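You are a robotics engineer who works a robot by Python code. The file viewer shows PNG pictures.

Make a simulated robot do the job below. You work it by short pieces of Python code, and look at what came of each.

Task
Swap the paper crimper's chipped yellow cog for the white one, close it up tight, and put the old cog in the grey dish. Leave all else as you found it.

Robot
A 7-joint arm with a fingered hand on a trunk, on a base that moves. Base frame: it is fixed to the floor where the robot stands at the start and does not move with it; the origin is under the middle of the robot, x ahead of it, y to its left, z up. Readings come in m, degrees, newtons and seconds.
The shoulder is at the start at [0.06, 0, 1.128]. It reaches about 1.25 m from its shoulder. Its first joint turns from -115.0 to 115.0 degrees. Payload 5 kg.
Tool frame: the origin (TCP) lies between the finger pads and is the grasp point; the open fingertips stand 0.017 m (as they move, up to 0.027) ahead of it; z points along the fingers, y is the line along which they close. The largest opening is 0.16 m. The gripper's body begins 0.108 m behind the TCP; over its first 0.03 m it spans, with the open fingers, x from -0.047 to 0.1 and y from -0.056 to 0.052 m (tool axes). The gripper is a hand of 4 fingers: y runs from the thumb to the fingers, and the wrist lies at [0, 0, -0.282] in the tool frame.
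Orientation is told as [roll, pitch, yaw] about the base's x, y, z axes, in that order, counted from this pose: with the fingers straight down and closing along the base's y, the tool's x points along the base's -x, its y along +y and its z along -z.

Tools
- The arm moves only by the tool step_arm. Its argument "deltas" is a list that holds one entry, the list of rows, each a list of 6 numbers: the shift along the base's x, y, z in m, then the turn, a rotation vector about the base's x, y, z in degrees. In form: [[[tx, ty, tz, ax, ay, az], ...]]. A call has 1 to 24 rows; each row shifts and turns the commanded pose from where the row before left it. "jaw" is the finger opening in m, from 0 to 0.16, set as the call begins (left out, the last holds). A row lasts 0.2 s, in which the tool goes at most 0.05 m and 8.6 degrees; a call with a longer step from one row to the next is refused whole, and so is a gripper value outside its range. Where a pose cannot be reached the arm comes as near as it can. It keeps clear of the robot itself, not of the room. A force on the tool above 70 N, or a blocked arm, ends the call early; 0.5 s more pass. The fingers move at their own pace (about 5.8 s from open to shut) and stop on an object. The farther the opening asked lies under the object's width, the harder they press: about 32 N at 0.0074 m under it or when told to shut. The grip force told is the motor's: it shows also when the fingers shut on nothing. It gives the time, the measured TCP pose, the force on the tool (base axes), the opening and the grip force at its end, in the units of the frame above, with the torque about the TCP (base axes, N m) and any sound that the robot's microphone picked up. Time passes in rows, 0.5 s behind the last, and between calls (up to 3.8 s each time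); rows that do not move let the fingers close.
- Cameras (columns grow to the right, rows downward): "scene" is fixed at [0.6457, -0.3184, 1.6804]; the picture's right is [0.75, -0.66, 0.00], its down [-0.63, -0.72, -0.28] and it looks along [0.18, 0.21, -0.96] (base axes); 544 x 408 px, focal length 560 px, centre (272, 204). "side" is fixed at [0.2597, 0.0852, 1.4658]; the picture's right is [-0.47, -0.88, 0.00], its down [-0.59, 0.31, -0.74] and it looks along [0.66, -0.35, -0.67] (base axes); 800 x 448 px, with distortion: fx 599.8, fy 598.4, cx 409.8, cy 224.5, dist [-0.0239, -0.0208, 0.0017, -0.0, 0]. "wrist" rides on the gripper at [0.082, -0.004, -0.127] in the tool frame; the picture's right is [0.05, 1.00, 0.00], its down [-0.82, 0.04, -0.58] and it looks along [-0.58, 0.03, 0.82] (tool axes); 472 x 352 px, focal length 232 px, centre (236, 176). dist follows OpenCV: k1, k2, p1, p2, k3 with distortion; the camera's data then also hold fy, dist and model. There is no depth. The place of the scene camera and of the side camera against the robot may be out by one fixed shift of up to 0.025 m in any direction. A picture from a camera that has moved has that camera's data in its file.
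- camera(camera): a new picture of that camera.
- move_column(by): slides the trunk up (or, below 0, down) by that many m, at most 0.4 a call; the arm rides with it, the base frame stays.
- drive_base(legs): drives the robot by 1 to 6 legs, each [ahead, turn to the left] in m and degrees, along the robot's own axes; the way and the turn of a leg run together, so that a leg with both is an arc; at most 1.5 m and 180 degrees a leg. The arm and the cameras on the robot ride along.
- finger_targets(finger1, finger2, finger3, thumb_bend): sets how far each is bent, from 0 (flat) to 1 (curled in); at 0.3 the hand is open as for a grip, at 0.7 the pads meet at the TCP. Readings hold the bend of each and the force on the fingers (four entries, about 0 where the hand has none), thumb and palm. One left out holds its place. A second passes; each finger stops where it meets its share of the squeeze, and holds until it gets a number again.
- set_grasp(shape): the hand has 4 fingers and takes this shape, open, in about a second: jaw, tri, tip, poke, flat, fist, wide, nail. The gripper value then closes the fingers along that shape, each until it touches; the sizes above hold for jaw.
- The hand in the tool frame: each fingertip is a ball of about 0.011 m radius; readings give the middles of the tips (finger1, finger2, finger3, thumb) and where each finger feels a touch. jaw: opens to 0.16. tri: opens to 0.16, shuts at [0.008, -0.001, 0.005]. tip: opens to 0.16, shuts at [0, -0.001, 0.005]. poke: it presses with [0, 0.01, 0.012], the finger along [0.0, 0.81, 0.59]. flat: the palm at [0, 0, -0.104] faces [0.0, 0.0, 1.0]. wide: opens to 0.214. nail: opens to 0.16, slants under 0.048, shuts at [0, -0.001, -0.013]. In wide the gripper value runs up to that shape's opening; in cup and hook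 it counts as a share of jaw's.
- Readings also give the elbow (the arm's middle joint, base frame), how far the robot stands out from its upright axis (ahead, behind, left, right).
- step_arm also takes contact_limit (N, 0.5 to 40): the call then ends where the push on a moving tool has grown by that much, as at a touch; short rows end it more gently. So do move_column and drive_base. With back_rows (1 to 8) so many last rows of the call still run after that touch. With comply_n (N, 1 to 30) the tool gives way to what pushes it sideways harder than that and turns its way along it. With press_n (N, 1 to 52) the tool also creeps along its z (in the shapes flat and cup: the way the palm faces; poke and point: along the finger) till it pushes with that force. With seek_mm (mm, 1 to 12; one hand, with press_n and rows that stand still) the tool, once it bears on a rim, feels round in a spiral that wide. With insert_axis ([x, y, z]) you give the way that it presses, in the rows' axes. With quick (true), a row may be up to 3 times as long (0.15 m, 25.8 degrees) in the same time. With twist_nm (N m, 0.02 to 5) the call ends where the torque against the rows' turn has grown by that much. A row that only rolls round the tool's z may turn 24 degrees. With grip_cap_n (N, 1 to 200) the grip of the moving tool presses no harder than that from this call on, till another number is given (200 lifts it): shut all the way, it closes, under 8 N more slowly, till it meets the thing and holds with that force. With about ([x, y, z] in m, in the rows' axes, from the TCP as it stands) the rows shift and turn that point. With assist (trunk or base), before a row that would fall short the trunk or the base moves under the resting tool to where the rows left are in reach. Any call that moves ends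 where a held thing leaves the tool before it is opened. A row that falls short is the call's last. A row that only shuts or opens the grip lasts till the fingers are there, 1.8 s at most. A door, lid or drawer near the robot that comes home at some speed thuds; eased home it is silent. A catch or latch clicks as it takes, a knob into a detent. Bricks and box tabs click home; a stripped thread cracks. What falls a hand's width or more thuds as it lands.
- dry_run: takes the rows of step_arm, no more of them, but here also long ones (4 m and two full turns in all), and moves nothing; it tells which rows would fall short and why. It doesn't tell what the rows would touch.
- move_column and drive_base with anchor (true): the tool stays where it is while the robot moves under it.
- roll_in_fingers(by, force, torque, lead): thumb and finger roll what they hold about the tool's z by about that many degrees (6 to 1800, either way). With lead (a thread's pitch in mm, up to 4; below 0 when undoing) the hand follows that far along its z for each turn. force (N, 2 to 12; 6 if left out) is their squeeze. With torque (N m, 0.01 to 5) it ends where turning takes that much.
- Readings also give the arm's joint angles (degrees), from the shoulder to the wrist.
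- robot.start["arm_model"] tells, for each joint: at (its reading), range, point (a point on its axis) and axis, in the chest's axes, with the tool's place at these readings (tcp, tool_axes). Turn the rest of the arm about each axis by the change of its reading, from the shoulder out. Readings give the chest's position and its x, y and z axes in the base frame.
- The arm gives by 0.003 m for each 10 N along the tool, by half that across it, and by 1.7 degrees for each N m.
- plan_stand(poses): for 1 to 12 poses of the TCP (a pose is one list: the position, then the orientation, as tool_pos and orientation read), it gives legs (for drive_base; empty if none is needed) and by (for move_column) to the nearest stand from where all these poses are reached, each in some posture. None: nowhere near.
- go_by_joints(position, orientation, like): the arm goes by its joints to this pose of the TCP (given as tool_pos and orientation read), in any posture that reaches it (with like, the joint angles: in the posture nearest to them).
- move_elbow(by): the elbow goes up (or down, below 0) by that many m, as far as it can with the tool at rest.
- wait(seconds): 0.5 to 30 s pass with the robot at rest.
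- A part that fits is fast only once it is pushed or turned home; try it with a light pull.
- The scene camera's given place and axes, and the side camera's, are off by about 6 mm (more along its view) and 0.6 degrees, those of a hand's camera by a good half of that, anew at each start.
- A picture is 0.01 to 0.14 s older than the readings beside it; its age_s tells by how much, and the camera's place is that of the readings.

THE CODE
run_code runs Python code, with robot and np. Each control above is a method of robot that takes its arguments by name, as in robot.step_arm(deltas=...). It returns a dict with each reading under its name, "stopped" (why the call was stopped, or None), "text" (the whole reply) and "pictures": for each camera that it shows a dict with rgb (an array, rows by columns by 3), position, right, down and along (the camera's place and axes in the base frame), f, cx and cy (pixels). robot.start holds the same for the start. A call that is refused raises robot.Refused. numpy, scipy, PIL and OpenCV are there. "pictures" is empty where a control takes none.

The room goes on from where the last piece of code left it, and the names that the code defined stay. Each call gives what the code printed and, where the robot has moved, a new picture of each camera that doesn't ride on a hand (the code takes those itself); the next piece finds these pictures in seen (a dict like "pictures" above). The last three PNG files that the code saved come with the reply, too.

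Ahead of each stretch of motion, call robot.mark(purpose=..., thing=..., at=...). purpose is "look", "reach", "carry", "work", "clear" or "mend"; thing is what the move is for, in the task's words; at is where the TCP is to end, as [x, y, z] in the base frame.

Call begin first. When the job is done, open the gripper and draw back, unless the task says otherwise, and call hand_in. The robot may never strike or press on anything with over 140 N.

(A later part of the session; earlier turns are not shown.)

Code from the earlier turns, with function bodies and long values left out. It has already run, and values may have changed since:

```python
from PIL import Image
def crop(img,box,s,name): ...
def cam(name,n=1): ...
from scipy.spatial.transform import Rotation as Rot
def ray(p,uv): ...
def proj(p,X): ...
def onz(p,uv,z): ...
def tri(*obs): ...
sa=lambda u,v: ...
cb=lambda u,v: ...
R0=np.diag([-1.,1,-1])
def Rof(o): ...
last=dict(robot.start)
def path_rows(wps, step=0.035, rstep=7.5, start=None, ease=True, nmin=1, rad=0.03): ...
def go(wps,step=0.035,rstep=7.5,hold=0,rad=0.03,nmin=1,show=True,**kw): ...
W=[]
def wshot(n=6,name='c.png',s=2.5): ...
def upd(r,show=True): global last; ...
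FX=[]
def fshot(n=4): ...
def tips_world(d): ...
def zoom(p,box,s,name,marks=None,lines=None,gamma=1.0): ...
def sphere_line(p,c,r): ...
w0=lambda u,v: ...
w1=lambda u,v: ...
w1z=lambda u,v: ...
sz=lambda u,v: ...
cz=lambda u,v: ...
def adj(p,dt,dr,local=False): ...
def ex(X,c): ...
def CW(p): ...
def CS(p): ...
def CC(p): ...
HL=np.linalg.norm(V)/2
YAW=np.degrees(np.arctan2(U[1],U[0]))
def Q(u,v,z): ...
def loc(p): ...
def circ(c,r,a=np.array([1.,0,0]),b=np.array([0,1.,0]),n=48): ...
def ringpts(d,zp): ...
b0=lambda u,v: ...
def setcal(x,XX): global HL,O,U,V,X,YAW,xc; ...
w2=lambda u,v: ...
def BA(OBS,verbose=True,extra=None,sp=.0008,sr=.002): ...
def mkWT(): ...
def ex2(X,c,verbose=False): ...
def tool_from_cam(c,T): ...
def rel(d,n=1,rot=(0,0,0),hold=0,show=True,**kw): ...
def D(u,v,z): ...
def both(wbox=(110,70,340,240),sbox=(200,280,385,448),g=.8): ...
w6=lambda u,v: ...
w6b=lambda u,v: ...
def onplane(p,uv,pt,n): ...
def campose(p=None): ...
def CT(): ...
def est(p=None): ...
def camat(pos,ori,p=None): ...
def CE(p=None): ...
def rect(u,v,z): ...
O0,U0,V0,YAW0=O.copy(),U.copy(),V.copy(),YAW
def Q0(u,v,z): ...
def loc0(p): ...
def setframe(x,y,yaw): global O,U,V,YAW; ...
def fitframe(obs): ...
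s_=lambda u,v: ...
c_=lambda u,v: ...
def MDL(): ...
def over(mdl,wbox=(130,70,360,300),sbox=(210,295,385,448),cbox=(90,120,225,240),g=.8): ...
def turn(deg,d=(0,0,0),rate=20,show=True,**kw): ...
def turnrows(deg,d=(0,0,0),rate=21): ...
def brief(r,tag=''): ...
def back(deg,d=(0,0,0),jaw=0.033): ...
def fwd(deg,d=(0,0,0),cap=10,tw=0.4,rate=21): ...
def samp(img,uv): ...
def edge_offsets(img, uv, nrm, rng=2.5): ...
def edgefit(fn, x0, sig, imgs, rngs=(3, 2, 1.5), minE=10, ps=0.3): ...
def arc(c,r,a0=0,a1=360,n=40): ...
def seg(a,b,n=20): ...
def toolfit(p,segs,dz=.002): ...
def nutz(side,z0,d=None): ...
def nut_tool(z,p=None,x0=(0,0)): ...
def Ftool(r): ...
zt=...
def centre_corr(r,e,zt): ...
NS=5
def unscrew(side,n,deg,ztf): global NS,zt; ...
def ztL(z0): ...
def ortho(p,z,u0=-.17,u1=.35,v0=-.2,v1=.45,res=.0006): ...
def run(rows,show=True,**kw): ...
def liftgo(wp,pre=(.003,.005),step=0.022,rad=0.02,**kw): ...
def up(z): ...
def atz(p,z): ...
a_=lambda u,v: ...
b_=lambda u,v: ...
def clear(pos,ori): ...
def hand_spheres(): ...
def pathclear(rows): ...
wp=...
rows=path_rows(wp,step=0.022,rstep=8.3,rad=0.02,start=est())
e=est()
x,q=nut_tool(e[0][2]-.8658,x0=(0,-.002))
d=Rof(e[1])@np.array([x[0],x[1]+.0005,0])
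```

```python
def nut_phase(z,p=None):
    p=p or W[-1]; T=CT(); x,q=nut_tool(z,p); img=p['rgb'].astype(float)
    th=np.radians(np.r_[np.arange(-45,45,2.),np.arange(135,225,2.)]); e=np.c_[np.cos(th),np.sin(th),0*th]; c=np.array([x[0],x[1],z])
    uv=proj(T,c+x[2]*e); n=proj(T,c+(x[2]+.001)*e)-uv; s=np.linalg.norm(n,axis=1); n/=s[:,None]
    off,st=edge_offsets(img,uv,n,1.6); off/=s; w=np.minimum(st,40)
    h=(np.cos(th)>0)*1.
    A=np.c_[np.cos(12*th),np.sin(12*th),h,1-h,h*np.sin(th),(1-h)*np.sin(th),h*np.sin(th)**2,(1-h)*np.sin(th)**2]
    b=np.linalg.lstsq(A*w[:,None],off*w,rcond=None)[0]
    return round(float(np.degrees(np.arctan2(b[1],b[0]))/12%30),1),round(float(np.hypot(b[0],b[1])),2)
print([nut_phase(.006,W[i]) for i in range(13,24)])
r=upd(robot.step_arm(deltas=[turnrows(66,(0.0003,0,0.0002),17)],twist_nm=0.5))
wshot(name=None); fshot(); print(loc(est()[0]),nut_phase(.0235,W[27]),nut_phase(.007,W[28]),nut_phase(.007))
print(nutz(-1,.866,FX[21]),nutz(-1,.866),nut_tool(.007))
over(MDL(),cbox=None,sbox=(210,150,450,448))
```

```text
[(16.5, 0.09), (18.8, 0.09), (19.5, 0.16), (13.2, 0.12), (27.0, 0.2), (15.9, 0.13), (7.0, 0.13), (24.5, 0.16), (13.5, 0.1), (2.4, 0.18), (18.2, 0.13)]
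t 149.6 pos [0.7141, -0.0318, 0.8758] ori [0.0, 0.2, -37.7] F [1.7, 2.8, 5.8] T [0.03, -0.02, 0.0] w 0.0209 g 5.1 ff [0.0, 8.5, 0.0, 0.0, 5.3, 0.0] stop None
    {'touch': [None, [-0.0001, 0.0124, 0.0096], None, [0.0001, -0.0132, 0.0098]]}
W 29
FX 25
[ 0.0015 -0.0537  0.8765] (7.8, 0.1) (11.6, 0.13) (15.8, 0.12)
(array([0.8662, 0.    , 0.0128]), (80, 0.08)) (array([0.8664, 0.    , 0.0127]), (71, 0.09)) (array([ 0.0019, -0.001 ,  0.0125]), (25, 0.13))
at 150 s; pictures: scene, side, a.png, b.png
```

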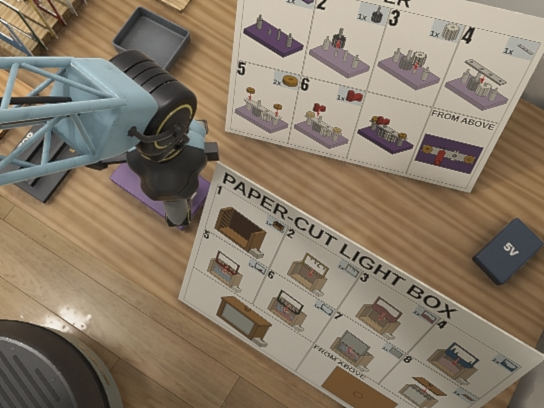

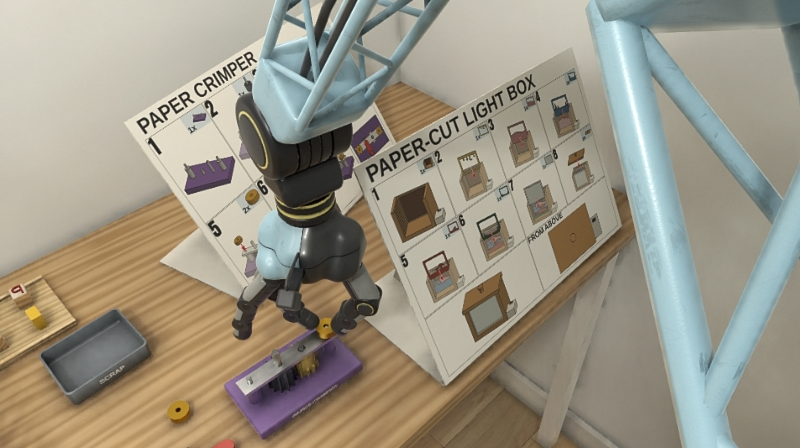

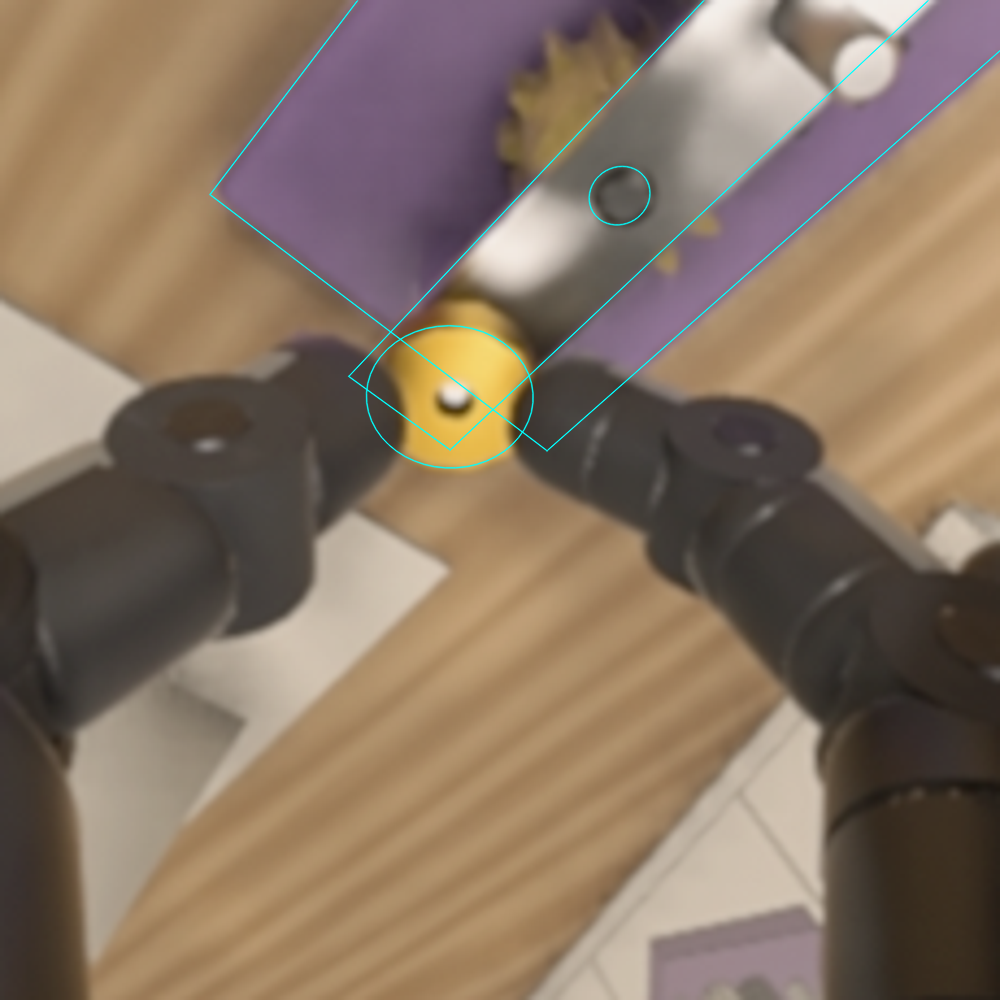

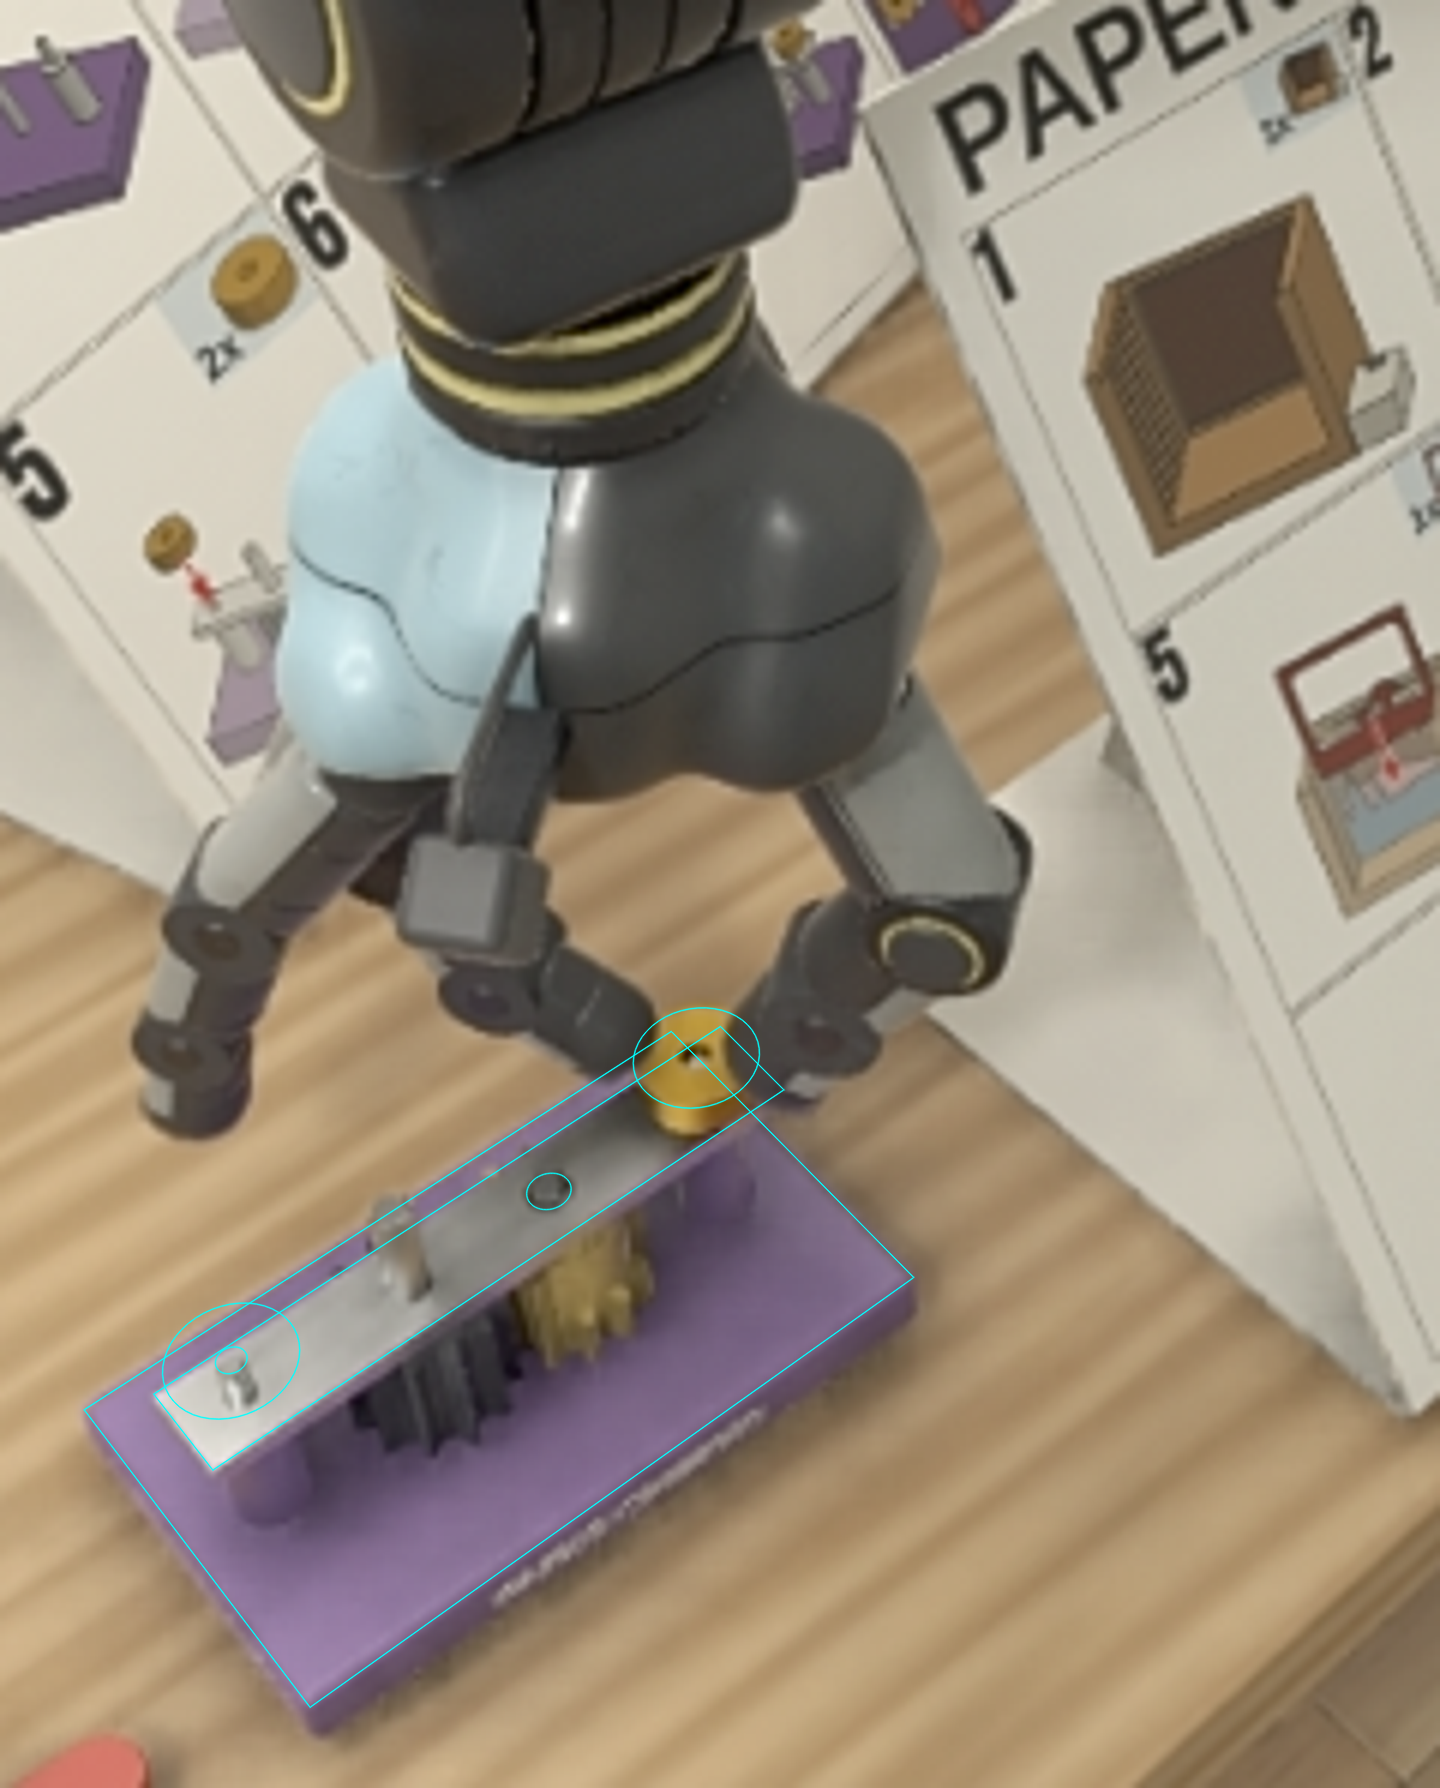

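```python
def ztR(z0): x,q=nutz(-1,z0); return x[0],q
def unscrew(n,deg,ztf,pull=0.0,cap=8):
    global zt,NS
    ims=[]; r=last
    for k in range(n):
        e=est()[0]; corr,x=centre_corr(r,e,zt); corr[2]=np.clip(max(0.8728,zt+0.003)-e[2]+0.0003*r['contact_force'][2],-.0025,.0015)
        r=back(-deg,corr)
        if r['stopped']: break
        dz=np.clip(0.5*(max(0.8728,zt+0.003)-r['tool_pos'][2]),-.001,.0005)
        rows=[[0]*6]+turnrows(deg,(0,0,0.0002)); rows[1][2]+=dz; rows[-1][2]+=pull
        r=upd(robot.step_arm(deltas=[rows],jaw=0.0,grip_cap_n=cap,twist_nm=0.4),False); brief(r,'turn'); NS+=1
        wshot(3,name=None); fshot(3); ims.append(zoom(W[-1],(190,120,280,200),3,None))
        z,q=ztf(zt+.0004); dz=z-zt; zt=z; e=est()[0]; print('   stroke',NS,'nut top',round(z,4),q,'tool',loc(e),nut_tool(e[2]-zt+.001),nut_phase(e[2]-zt+.001))
        if r['stopped'] or dz>0.0011 or r.get('heard'): break
    return ims
zt=0.8664; NS=1
ims=unscrew(3,90,ztR)
def strip(ims,box=(305,305,350,350)): Image.fromarray(np.vstack([np.hstack(ims),np.hstack([zoom(d['side'],box,6,None) for d in FX[-len(ims):]])])).save('a.png')
strip(ims)
```

```text
back t 153.1 p [0.7142, -0.0343, 0.8715] yaw -128.1 F [0.6, 0.2, 0.0] Tz -0.02 w 0.0332 ff 0.0 0.1 idle 0.1 0.0 tch []  
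turn t 155.7 p [0.7129, -0.0334, 0.8707] yaw -38.1 F [2.6, 2.2, 0.1] Tz -0.01 w 0.02 ff 8.4 5.6 idle 0.1 0.0 tch [[0.0002, 0.0143, 0.0068], [-0.0006, -0.0113, 0.0058]]  
W 30
FX 26
   stroke 2 nut top 0.8668 (76, 0.07) tool [-0.     -0.055   0.8709] (array([0.0004, 0.0007, 0.0128]), (28, 0.13)) (16.7, 0.15)
back t 158.4 p [0.7125, -0.0336, 0.874] yaw -128.2 F [0.7, 1.3, -0.6] Tz 0.01 w 0.032 ff 0.1 0.0 idle 0.1 0.0 tch []  
turn t 161.1 p [0.7139, -0.0333, 0.8736] yaw -37.7 F [0.3, 0.9, 2.7] Tz 0.01 w 0.0201 ff 9.0 8.0 idle 0.0 0.0 tch [[-0.0003, 0.0129, 0.0059], [-0.0007, -0.0121, 0.0053]]  
W 31
FX 27
   stroke 3 nut top 0.8671 (76, 0.06) tool [ 0.0006 -0.0555  0.8732] (array([ 0.    , -0.0005,  0.0129]), (28, 0.11)) (17.5, 0.13)
back t 163.8 p [0.7122, -0.0333, 0.8739] yaw -128.2 F [0.7, 0.2, -0.3] Tz 0.02 w 0.0327 ff 0.0 0.1 idle 0.0 0.1 tch []  
turn t 166.5 p [0.7135, -0.0332, 0.8738] yaw -37.6 F [0.6, 0.3, 0.2] Tz -0.05 w 0.0212 ff 7.0 6.8 idle 0.0 0.0 tch [[0.0005, 0.0131, 0.0077], [-0.0006, -0.012, 0.0073]]  
W 32
FX 28
   stroke 4 nut top 0.8674 (75, 0.1) tool [ 0.0006 -0.0552  0.8742] (array([-0.0003, -0.    ,  0.0129]), (28, 0.09)) (17.9, 0.12)
at 167 s; pictures: scene, side, a.png
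```

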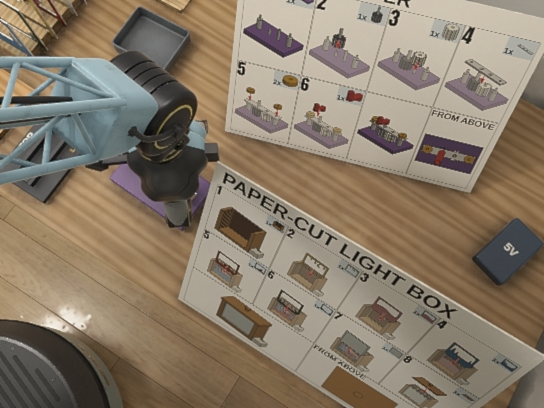

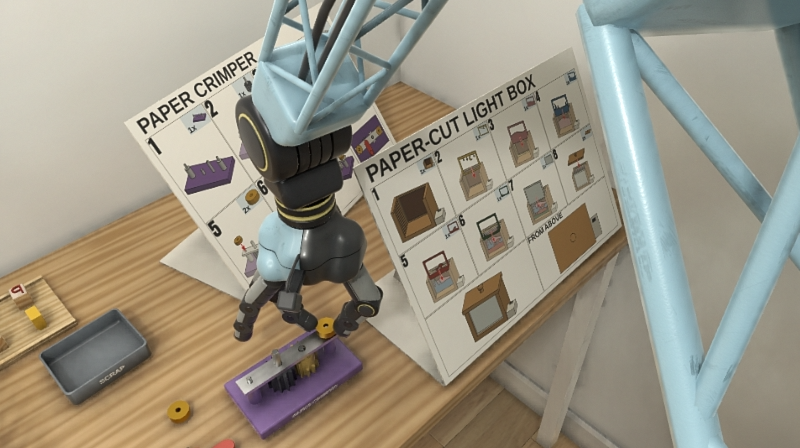

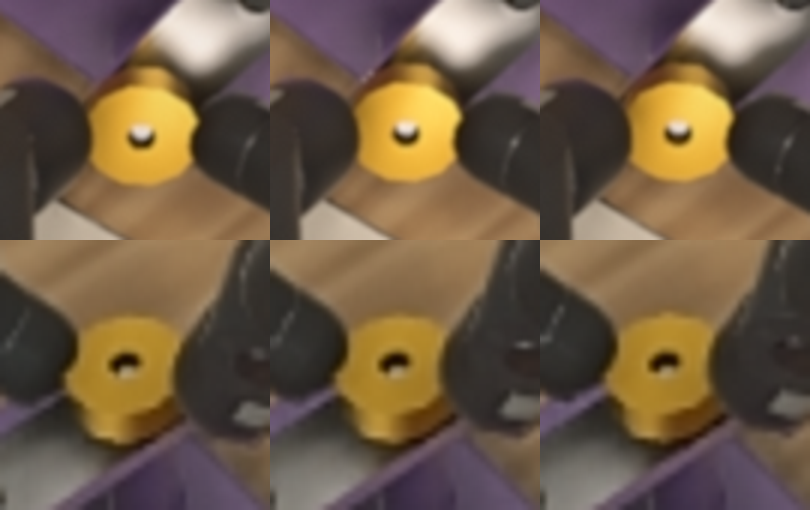

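```python
z0=zt
ims=unscrew(5,90,ztR)
if len(ims)==5 and zt-z0<0.002: ims+=unscrew(4,90,ztR,pull=0.0018,cap=10)
strip(ims[-6:])
```

```text
back t 169.2 p [0.713, -0.0319, 0.8724] yaw -128.5 F [0.4, 0.0, -0.4] Tz -0.01 w 0.032 ff 0.0 0.1 idle 0.1 0.1 tch []  
turn t 171.8 p [0.714, -0.0328, 0.8733] yaw -37.7 F [-3.2, 2.3, 0.1] Tz -0.02 w 0.0202 ff 8.0 7.4 idle 0.0 0.0 tch [[0.0012, 0.0119, 0.0061], [-0.0014, -0.0131, 0.0047]]  
W 33
FX 29
   stroke 5 nut top 0.8676 (69, 0.1) tool [ 0.0011 -0.0547  0.8737] (array([-0.0007, -0.0007,  0.013 ]), (28, 0.14)) (18.3, 0.16)
back t 175.3 p [0.712, -0.0332, 0.8726] yaw -128.3 F [-0.1, 0.2, 0.3] Tz -0.01 w 0.0321 ff 0.0 0.0 idle 0.0 0.0 tch []  
turn t 178.1 p [0.7138, -0.0342, 0.872] yaw -37.6 F [0.1, 0.1, 0.5] Tz 0.0 w 0.0212 ff 7.7 7.4 idle 0.0 0.0 tch [[0.0017, 0.0119, 0.0067], [-0.0007, -0.0129, 0.0051]]  
W 34
FX 30
   stroke 6 nut top 0.8678 (73, 0.14) tool [ 0.0013 -0.0548  0.8722] (array([-0.0001, -0.0008,  0.0129]), (28, 0.11)) (19.0, 0.16)
back t 180.7 p [0.7138, -0.0349, 0.8731] yaw -128.3 F [0.0, 0.3, -0.3] Tz -0.04 w 0.0326 ff 0.0 0.0 idle 0.1 0.0 tch []  
turn t 183.4 p [0.7145, -0.0324, 0.8721] yaw -37.4 F [1.9, 1.5, 1.0] Tz -0.05 w 0.0224 ff 7.8 5.4 idle 0.0 0.0 tch [[0.0011, 0.0129, 0.006], [-0.0005, -0.0136, 0.0056]]  
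W 35
FX 31
   stroke 7 nut top 0.8681 (76, 0.12) tool [ 0.0019 -0.0549  0.8724] (array([ 0.0006, -0.0005,  0.0128]), (28, 0.1)) (19.0, 0.13)
back t 186.1 p [0.7119, -0.0337, 0.8746] yaw -128.5 F [0.5, -0.1, -0.1] Tz 0.01 w 0.0335 ff 0.0 0.1 idle 0.0 0.1 tch []  
turn t 188.8 p [0.7134, -0.0339, 0.8734] yaw -37.5 F [0.0, -0.8, 2.0] Tz -0.04 w 0.0212 ff 8.2 8.5 idle 0.0 0.0 tch [[0.0009, 0.0131, 0.0058], [-0.0005, -0.0122, 0.0058]]  
W 36
FX 32
   stroke 8 nut top 0.8684 (76, 0.11) tool [ 0.0002 -0.0551  0.8738] (array([-0.0001,  0.0002,  0.0129]), (28, 0.12)) (18.3, 0.13)
back t 191.5 p [0.7129, -0.033, 0.8721] yaw -128.0 F [-0.7, -0.3, 0.3] Tz 0.0 w 0.0327 ff 0.0 0.1 idle 0.1 0.1 tch []  
turn t 194.3 p [0.713, -0.0326, 0.8721] yaw -37.7 F [0.8, -0.7, 0.3] Tz -0.02 w 0.0199 ff 7.5 7.5 idle 0.0 0.0 tch [[0.0009, 0.0121, 0.0068], [-0.0006, -0.013, 0.0042]]  
W 37
FX 33
   stroke 9 nut top 0.8685 (79, 0.04) tool [ 0.001  -0.0549  0.8726] (array([-0.0002, -0.0003,  0.0129]), (28, 0.12)) (18.6, 0.16)
back t 197.2 p [0.7135, -0.0335, 0.8741] yaw -128.1 F [-0.5, 0.7, -0.7] Tz 0.0 w 0.0317 ff 0.0 0.0 idle 0.1 0.0 tch []  
turn t 199.7 p [0.713, -0.033, 0.8743] yaw -38.0 F [-1.2, 0.8, -2.1] Tz 0.01 w 0.0198 ff 9.0 8.8 idle 0.0 0.1 tch [[0.0013, 0.0116, 0.0063], [-0.0014, -0.0131, 0.0056]]  
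W 38
FX 34
   stroke 10 nut top 0.8689 (73, 0.06) tool [-0.0003 -0.0545  0.8734] (array([-0.0001, -0.001 ,  0.0128]), (28, 0.15)) (19.6, 0.18)
back t 202.5 p [0.713, -0.035, 0.8739] yaw -128.2 F [0.2, 0.7, -0.2] Tz 0.02 w 0.0309 ff 0.0 0.0 idle 0.1 0.1 tch []  
turn t 205.0 p [0.7147, -0.0325, 0.873] yaw -37.6 F [2.0, 1.0, -0.4] Tz -0.05 w 0.0194 ff 10.3 9.4 idle 0.0 0.1 tch [[0.0006, 0.0126, 0.0071], [-0.0006, -0.0131, 0.0065]]  
W 39
FX 35
   stroke 11 nut top 0.8691 (73, 0.08) tool [ 0.0018 -0.0543  0.874 ] (array([ 0.0004, -0.0007,  0.0129]), (28, 0.13)) (19.1, 0.15)
back t 207.7 p [0.7123, -0.0328, 0.8735] yaw -128.0 F [-0.8, -0.7, -0.8] Tz 0.0 w 0.033 ff 0.0 0.0 idle 0.0 0.0 tch []  
turn t 210.5 p [0.7136, -0.0332, 0.8763] yaw -38.0 F [2.7, -0.2, -1.9] Tz -0.01 w 0.0201 ff 8.7 7.7 idle 0.1 0.0 tch [[0.0008, 0.0128, 0.0055], [-0.0012, -0.0118, 0.0058]]  
W 40
FX 36
   stroke 12 nut top 0.8694 (74, 0.13) tool [ 0.0002 -0.0556  0.8752] (array([-0.0005,  0.0004,  0.013 ]), (28, 0.12)) (18.4, 0.14)
back t 213.2 p [0.7144, -0.0331, 0.8719] yaw -128.0 F [0.1, -0.6, -0.6] Tz -0.01 w 0.0329 ff 0.0 0.0 idle 0.0 0.1 tch []  
turn t 215.9 p [0.7149, -0.0338, 0.8751] yaw -37.9 F [-0.1, 1.1, 0.4] Tz 0.0 w 0.0224 ff 8.7 8.5 idle 0.1 0.1 tch [[-0.0001, 0.013, 0.0064], [-0.0009, -0.0132, 0.0048]]  
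W 41
FX 37
   stroke 13 nut top 0.8729 (70, 0.13) tool [ 0.0017 -0.0559  0.8756] (array([ 0.0003, -0.0012,  0.0116]), (26, 0.24)) (17.6, 0.06)
at 216 s; pictures: scene, side, a.png
```

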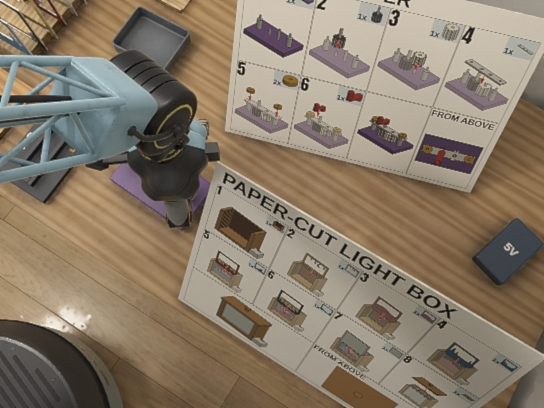

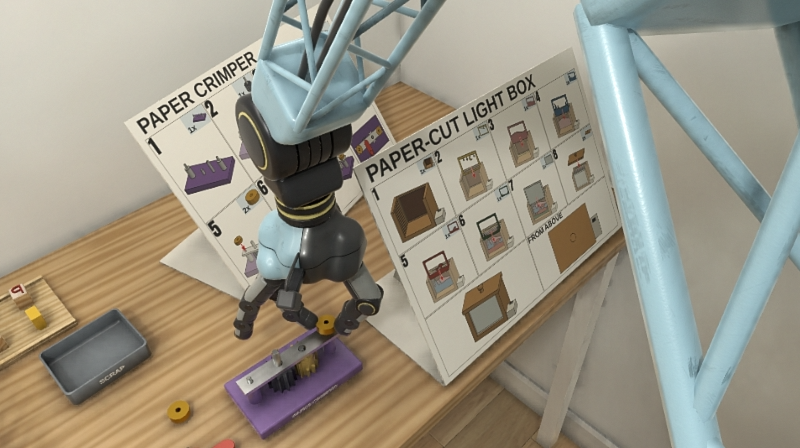

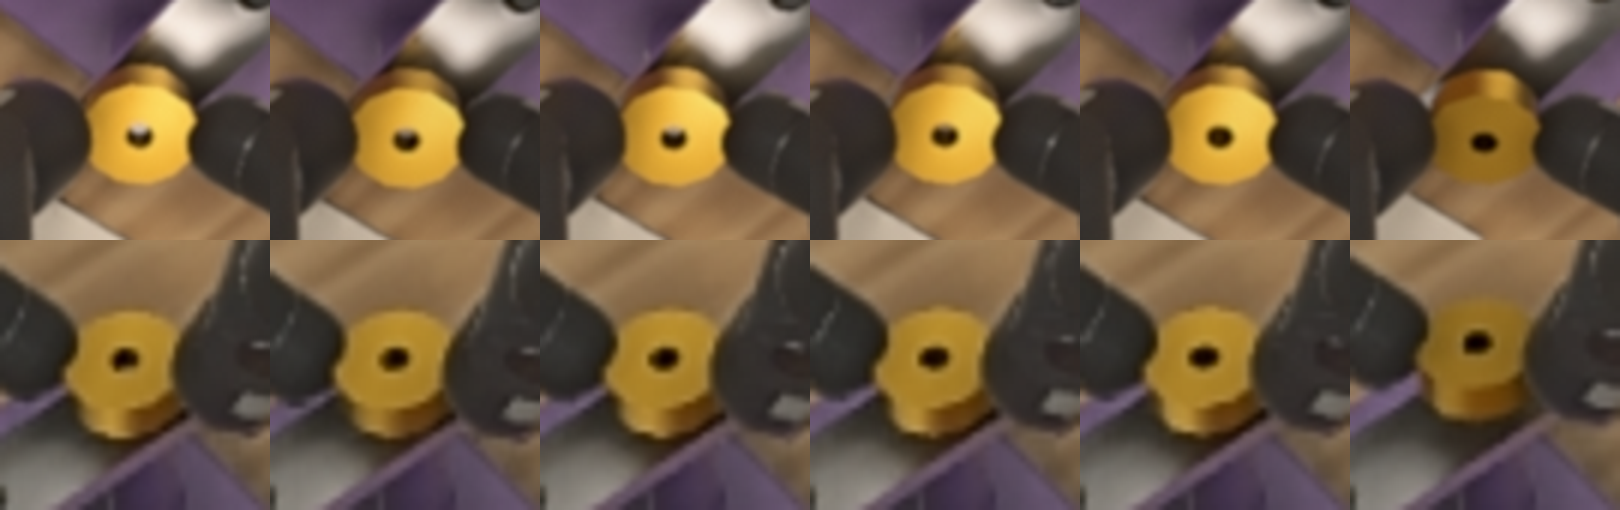

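```python
n1=onz(CS(FX[-1]['side']),(178.3,409.8),.8125); print(loc0(n1))
NP2=Q0(0.123,0.134,0.8185)
robot.mark(purpose='carry',thing='right nut of the paper crimper',at=NP2.tolist())
wp=[(up(0.915),[0,0,-38]),(Q0(0.03,0.0,0.915),[0,0,-32]),(atz(NP2,0.89),[0,0,YAW0-5]),(atz(NP2,0.834),[0,0,YAW0])]
print(pathclear(path_rows(wp,step=.02,start=est())))
r=liftgo(wp,pre=(.002,.003,.005))
wshot(name='a.png',s=2); fshot(); print(est(),loc0(est()[0]))
```

```text
[0.0665 0.132  0.8125]
[0.01  0.049]
t 220.1 pos [0.771, 0.1806, 0.8343] ori [0.0, 0.0, 16.9] F [-0.2, -0.1, -0.2] T [0.01, -0.03, 0.0] w 0.0224 g 10.0 ff [0.0, 8.5, 0.0, 0.0, 8.6, 0.0] stop None
    {'touch': [None, [-0.0003, 0.0125, 0.0057], None, [-0.001, -0.0128, 0.0043]]}
W 42
FX 38
(array([0.7714, 0.1798, 0.8342]), array([-0.0127, -0.0492, 16.9026])) [0.1223 0.135  0.8342]
at 220 s; pictures: scene, side, a.png
```

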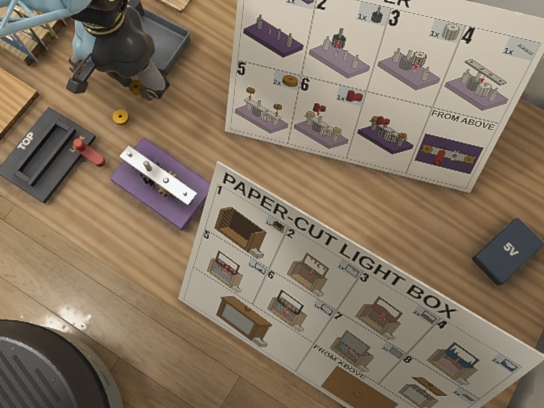

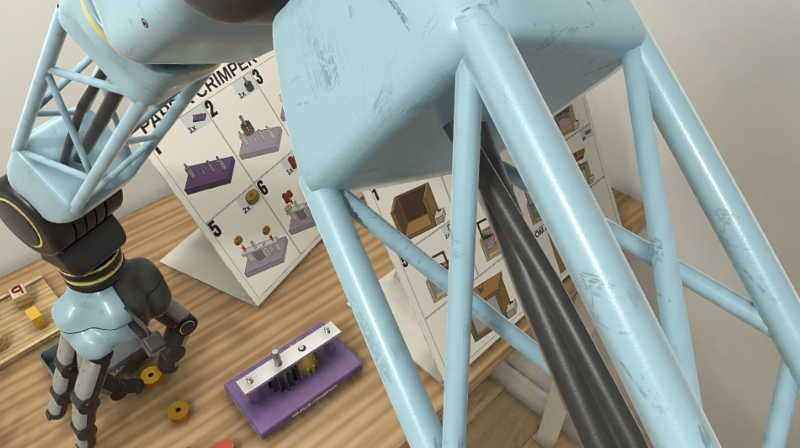

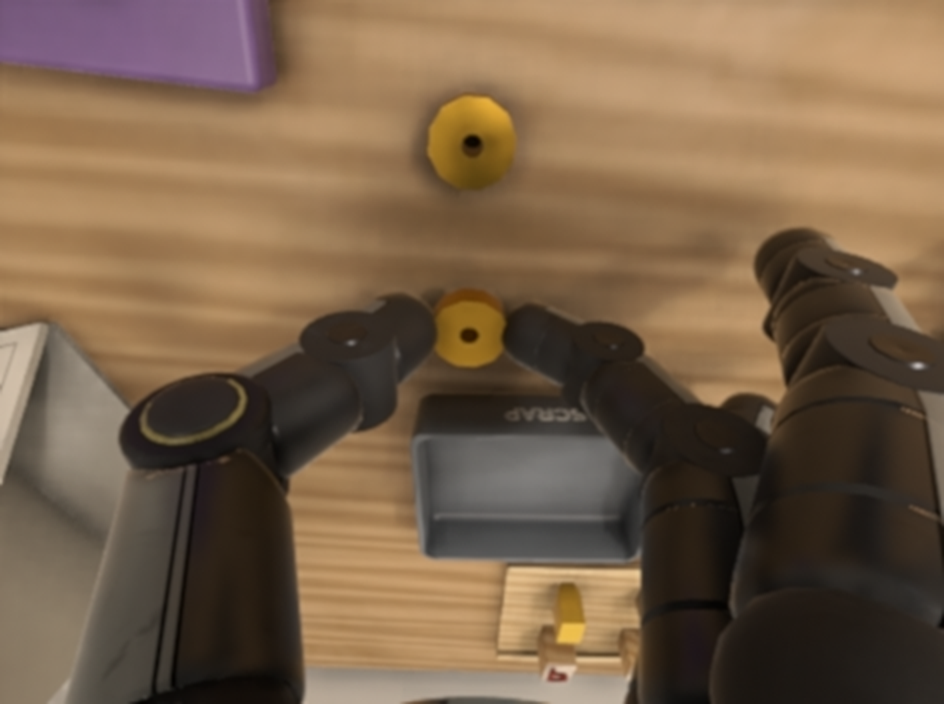

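```python
rows=[[*(-V0*0.0004)[:2],dz,0,0,0] for dz in (-.005,-.004,-.003,-.002,-.001)]
r=upd(robot.step_arm(deltas=[rows],contact_limit=2.0))
robot.mark(purpose='clear',thing='right nut of the paper crimper',at=atz(NP2,0.86).tolist())
r=upd(robot.step_arm(deltas=[[[0]*6,[0,0,.003,0,0,0]]],jaw=0.036))
wshot(name=None); zoom(W[-1],(150,20,330,230),4,'b.png')
wp=[(up(0.85),[0,0,YAW0]),(atz(Q0(0.09,0.11,0),0.915),[0,0,-20]),(Q(0,0.0,0.915),[0,0,YAW-90]),(Q(0,0,0.878),[0,0,YAW-90])]
rows=path_rows(wp,step=0.022,rstep=8.,rad=0.02,start=est()); print(len(rows),pathclear(rows))
robot.mark(purpose='reach',thing='top bar of the paper crimper',at=Q(0,0,0.86).tolist())
r=run(rows,jaw=0.032); wshot(name=None); fshot(); print(est(),loc(est()[0]))
def MDL2(): return [circ(Q(0,.0167,.847),.0185),circ(Q(0,-.0167,.847),.0185),circ(Q(0,-.0167,.8545),.0045),circ(Q(0,HL,.8635),.0025),circ(Q(0,-HL,.8635),.0025),circ(Q(0,.0167,.879),.0038),rect(.044,.074,.8167),rect(.0112,.068,.8545)]
over(MDL2(),wbox=(140,20,340,260),sbox=None,cbox=None)
```

```text
t 221.4 pos [0.773, 0.178, 0.819] ori [0.0, 0.0, 16.9] F [-0.6, 0.5, -1.0] T [-0.02, -0.03, -0.02] w 0.0224 g 9.7 ff [0.0, 8.6, 0.0, 0.0, 8.7, 0.0] stop None
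    {'touch': [None, [0.0003, 0.0126, 0.0056], None, [-0.0009, -0.0135, 0.0046]]}
t 223.1 pos [0.7737, 0.1784, 0.8221] ori [0.0, 0.0, 16.9] F [0.1, 0.8, 0.4] T [0.02, 0.0, -0.01] w 0.0368 g 0.1 ff [0.0, 0.0, 0.0, 0.1, 0.0, 0.0] stop None
W 43
17 [0.065 0.043]
t 227.0 pos [0.6989, 0.0216, 0.8769] ori [-0.3, 0.1, -75.8] F [0.4, 0.3, 1.1] T [0.0, 0.05, -0.01] w 0.0316 g 0.1 ff [0.1, 0.1, 0.0, 0.1, 0.1, 0.0] stop None
W 44
FX 39
(array([0.6997, 0.021 , 0.8767]), array([ -0.1938,   0.0498, -75.7435])) [0.0002 0.0014 0.8767]
at 227 s; pictures: scene, side, b.png, a.png
```

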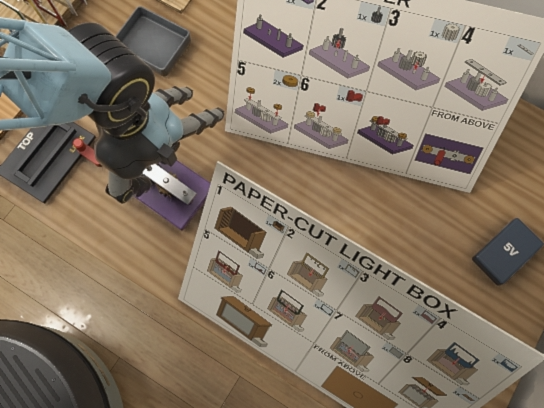

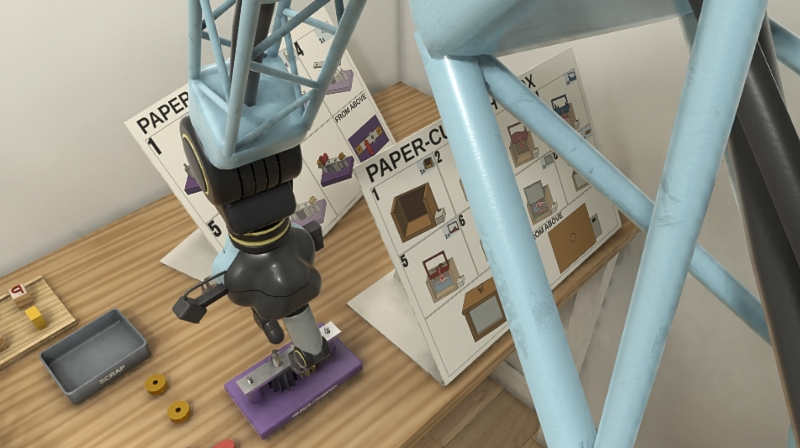

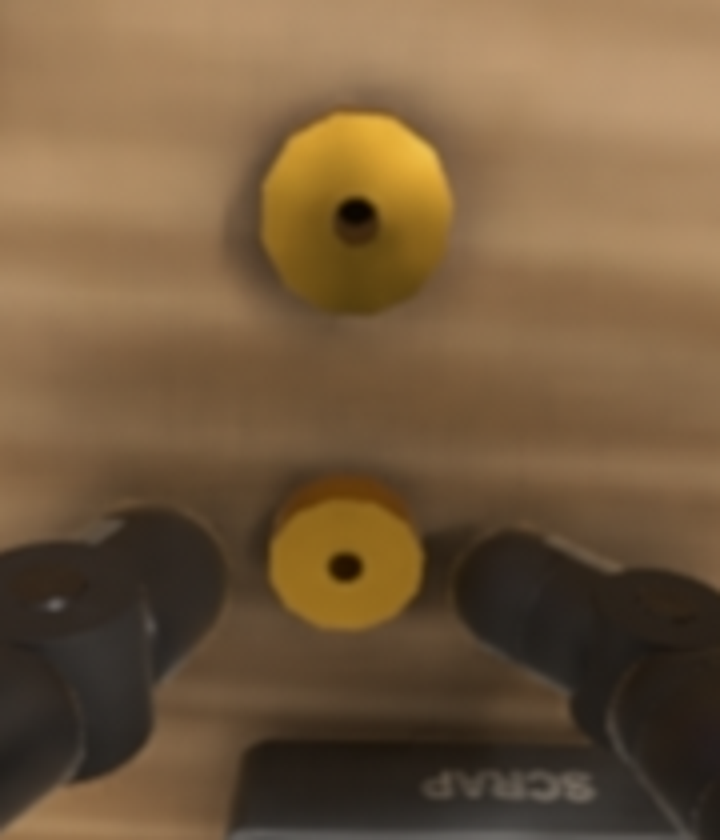

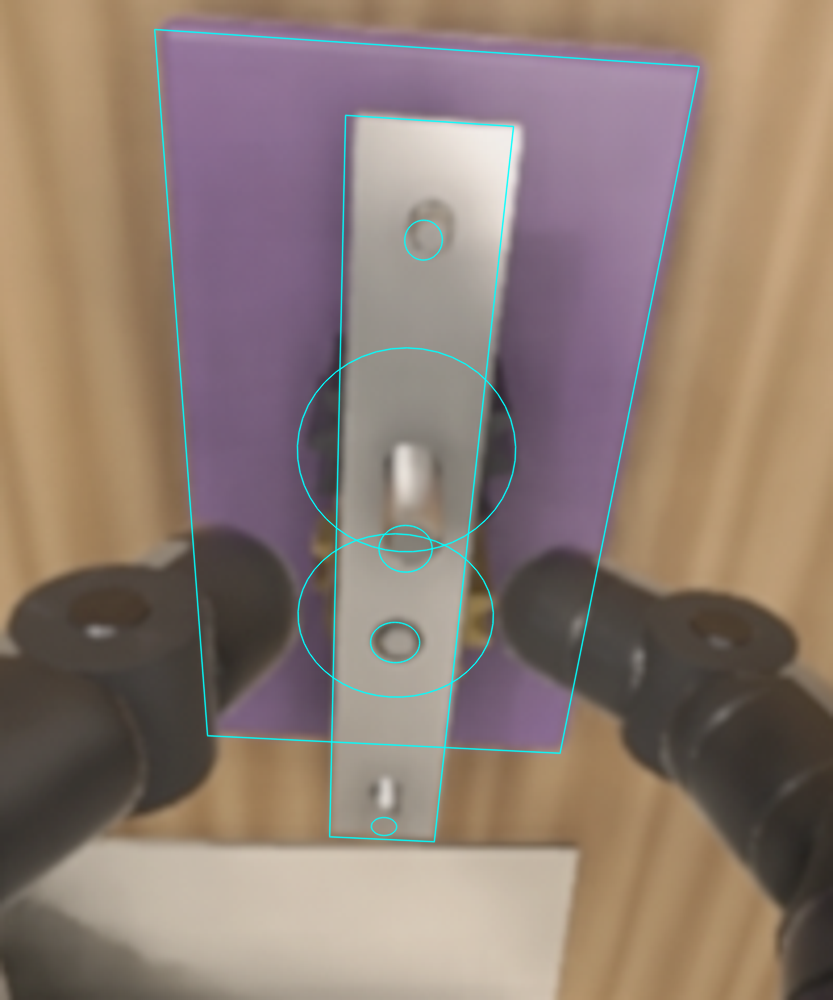

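```python
# poses of parts in the tool frame; part axes: a = along tool x (the crimper's v), b = along tool y (its u), h = up
def part_pts(x,P):
    P=np.asarray(P,float)*[1,1,-1]
    return x[:3]+P@Rot.from_rotvec(np.radians(x[3:6])).as_matrix().T
def bar_segs(w,l,gap=(-.02,.02)):
    S=[]
    for s in (-1,1):
        S+=[seg([gap[1],s*w,0],[l-.003,s*w,0],25),seg([-l+.003,s*w,0],[gap[0],s*w,0],20),seg([s*l,-w+.003,0],[s*l,w-.003,0],14)]
    return S
BW,BL=.0112,.068
def barfit(x0,p=None,sig=(.003,.003,.003,.3,3,2),gap=(-.02,.02),free=False,rngs=(4,2.5,1.5)):
    p=p or W[-1]; T=CT()
    f=lambda x:[('w',proj(T,part_pts(x,s))) for s in bar_segs(x[6],x[7],gap)]
    return edgefit(f,np.r_[x0[:6],BW,BL],np.r_[sig,(.001,.001) if free else (.0002,1e-5)],{'w':p['rgb']},rngs=rngs)
e=est()
xb,q=barfit([0,0,e[0][2]-.8545,0,0,0],sig=(.003,.003,.0007,.15,.15,2),free=True,gap=(-.03,.035)); print(xb,q)
xb,q=barfit([0,0,e[0][2]-.8545,0,0,0],gap=(-.03,.035)); print(xb,q)
# tooth tips of the yellow cog, seen from two sides
w_=lambda u,v:(130+u/4.348,70+v/4.348)
for z in (.843,.845,.847,.849): print(z,[np.round(np.hypot(*(loc(onz(CE(W[i]),w_(*uv),z))[:2]+[0,.0167])),4) for i,uv in ((29,(720,232)),(29,(672,277)),(28,(475,127)),(28,(258,176)),(27,(320,65)))])
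```

```text
[-0.0026  0.0006  0.0221  0.0114  0.0078  0.7032  0.0112  0.0694] (117, 0.09)
[-0.0008  0.0005  0.0188  0.0474  0.1471  0.6974  0.0109  0.068 ] (117, 0.09)
0.843 [np.float64(0.0214), np.float64(0.0219), np.float64(0.0187), np.float64(0.0162), np.float64(0.0179)]
0.845 [np.float64(0.0206), np.float64(0.0208), np.float64(0.0187), np.float64(0.0156), np.float64(0.0185)]
0.847 [np.float64(0.0197), np.float64(0.0198), np.float64(0.0188), np.float64(0.0149), np.float64(0.0191)]
0.849 [np.float64(0.0189), np.float64(0.0188), np.float64(0.0189), np.float64(0.0143), np.float64(0.0197)]
at 227 s; pictures: none, as the robot has not moved
```

```python
def toolD(x,y,z=0): return Rof(last['orientation'])@np.array([x,y,z])
d=toolD(-0.0018,0.0008)
rows=[[d[0],d[1],-.004,0.15,0,-0.7]]+[[0,0,dz,0,0,0] for dz in (-.004,-.003,-.002,-.002,-.0015,-.0015)]
r=upd(robot.step_arm(deltas=[rows],contact_limit=2.0,jaw=0.026)); print(r['fingertips'])
wshot(name=None); fshot(); print(est(),loc(est()[0])); both(wbox=(150,70,330,240))
```

```text
t 228.8 pos [0.6989, 0.0177, 0.8609] ori [-0.1, 0.3, -76.5] F [-0.1, 0.3, 0.0] T [0.0, 0.03, -0.02] w 0.026 g 0.0 ff [0.0, 0.1, 0.1, 0.0, 0.0, 0.1] stop None
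[[0.0296, 0.1207, -0.0121], [-0.0003, 0.0235, 0.006], [-0.0303, 0.1211, -0.0103], [0.0001, -0.0265, 0.0034]]
W 45
FX 40
(array([0.6996, 0.0168, 0.8602]), array([ -0.0041,   0.1727, -76.5251])) [-0.0009 -0.0027  0.8602]
at 229 s; pictures: scene, side, a.png, b.png
```

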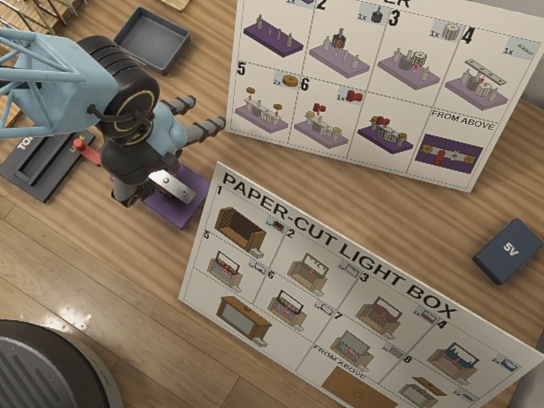

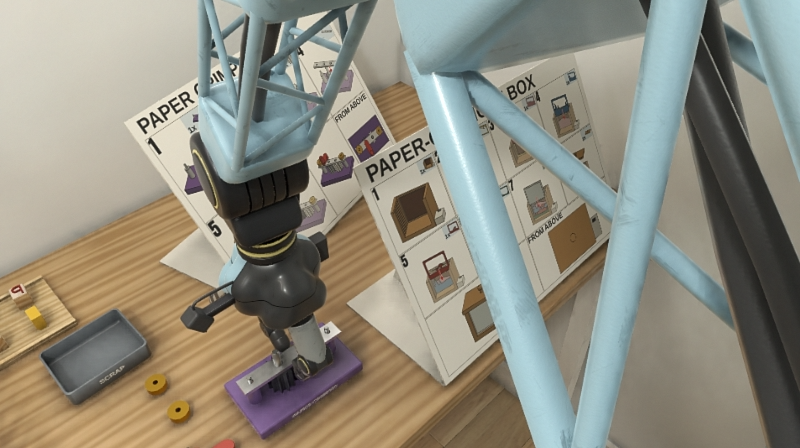

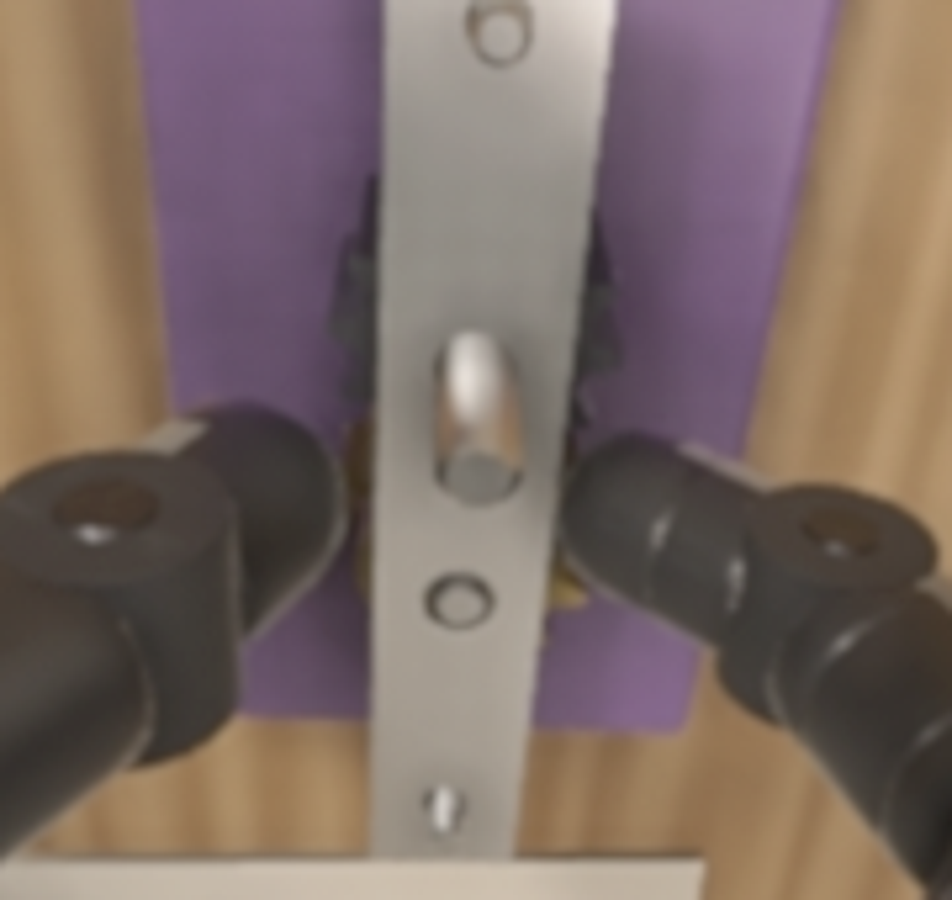

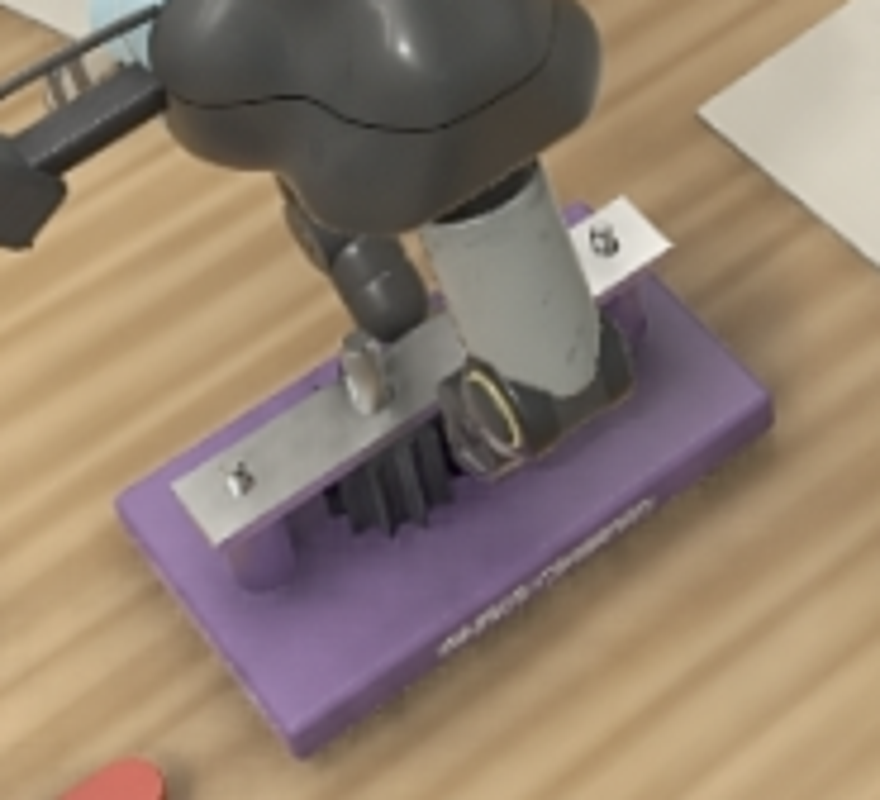

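```python
def tool_on(uv,z): o,d=ray(CT(),uv); return o+d*(z-o[2])/d[2]
e=est()
print(barfit([0.002,0,e[0][2]-.8545,0,0,0],sig=(.003,.003,.0007,.15,.15,2),free=True,gap=(-.025,.03)))
print(barfit([0.002,0,e[0][2]-.8545,0,0,0],gap=(-.025,.03)))
print(tool_on((150+460/5.294,70+602/5.294),e[0][2]-.8545), tool_on((140+398/4.1667,20+640/4.1667),0.8767-.8545))
def base_segs(): 
    return {'front':seg(Q(-.044,-.06,.8162),Q(-.044,.068,.8162),40),'back':seg(Q(.044,-.06,.8162),Q(.044,.068,.8162),40),'right':seg(Q(-.04,-.074,.8162),Q(.04,-.074,.8162),24)}
zoom(W[-1],(120,0,352,260),4,'a.png',gamma=.8,lines=[proj(CE(),m) for m in MDL2()]);
```

```text
(array([ 0.0023,  0.0012,  0.0058,  0.011 ,  0.0128, -0.013 ,  0.0112,  0.0678]), (118, 0.1))
(array([ 0.0021,  0.0012,  0.0059,  0.0445,  0.1994, -0.0211,  0.0112,  0.068 ]), (118, 0.09))
[-0.0146  0.0013  0.0057] [-0.0175  0.0003  0.0222]
at 229 s; pictures: a.png
```

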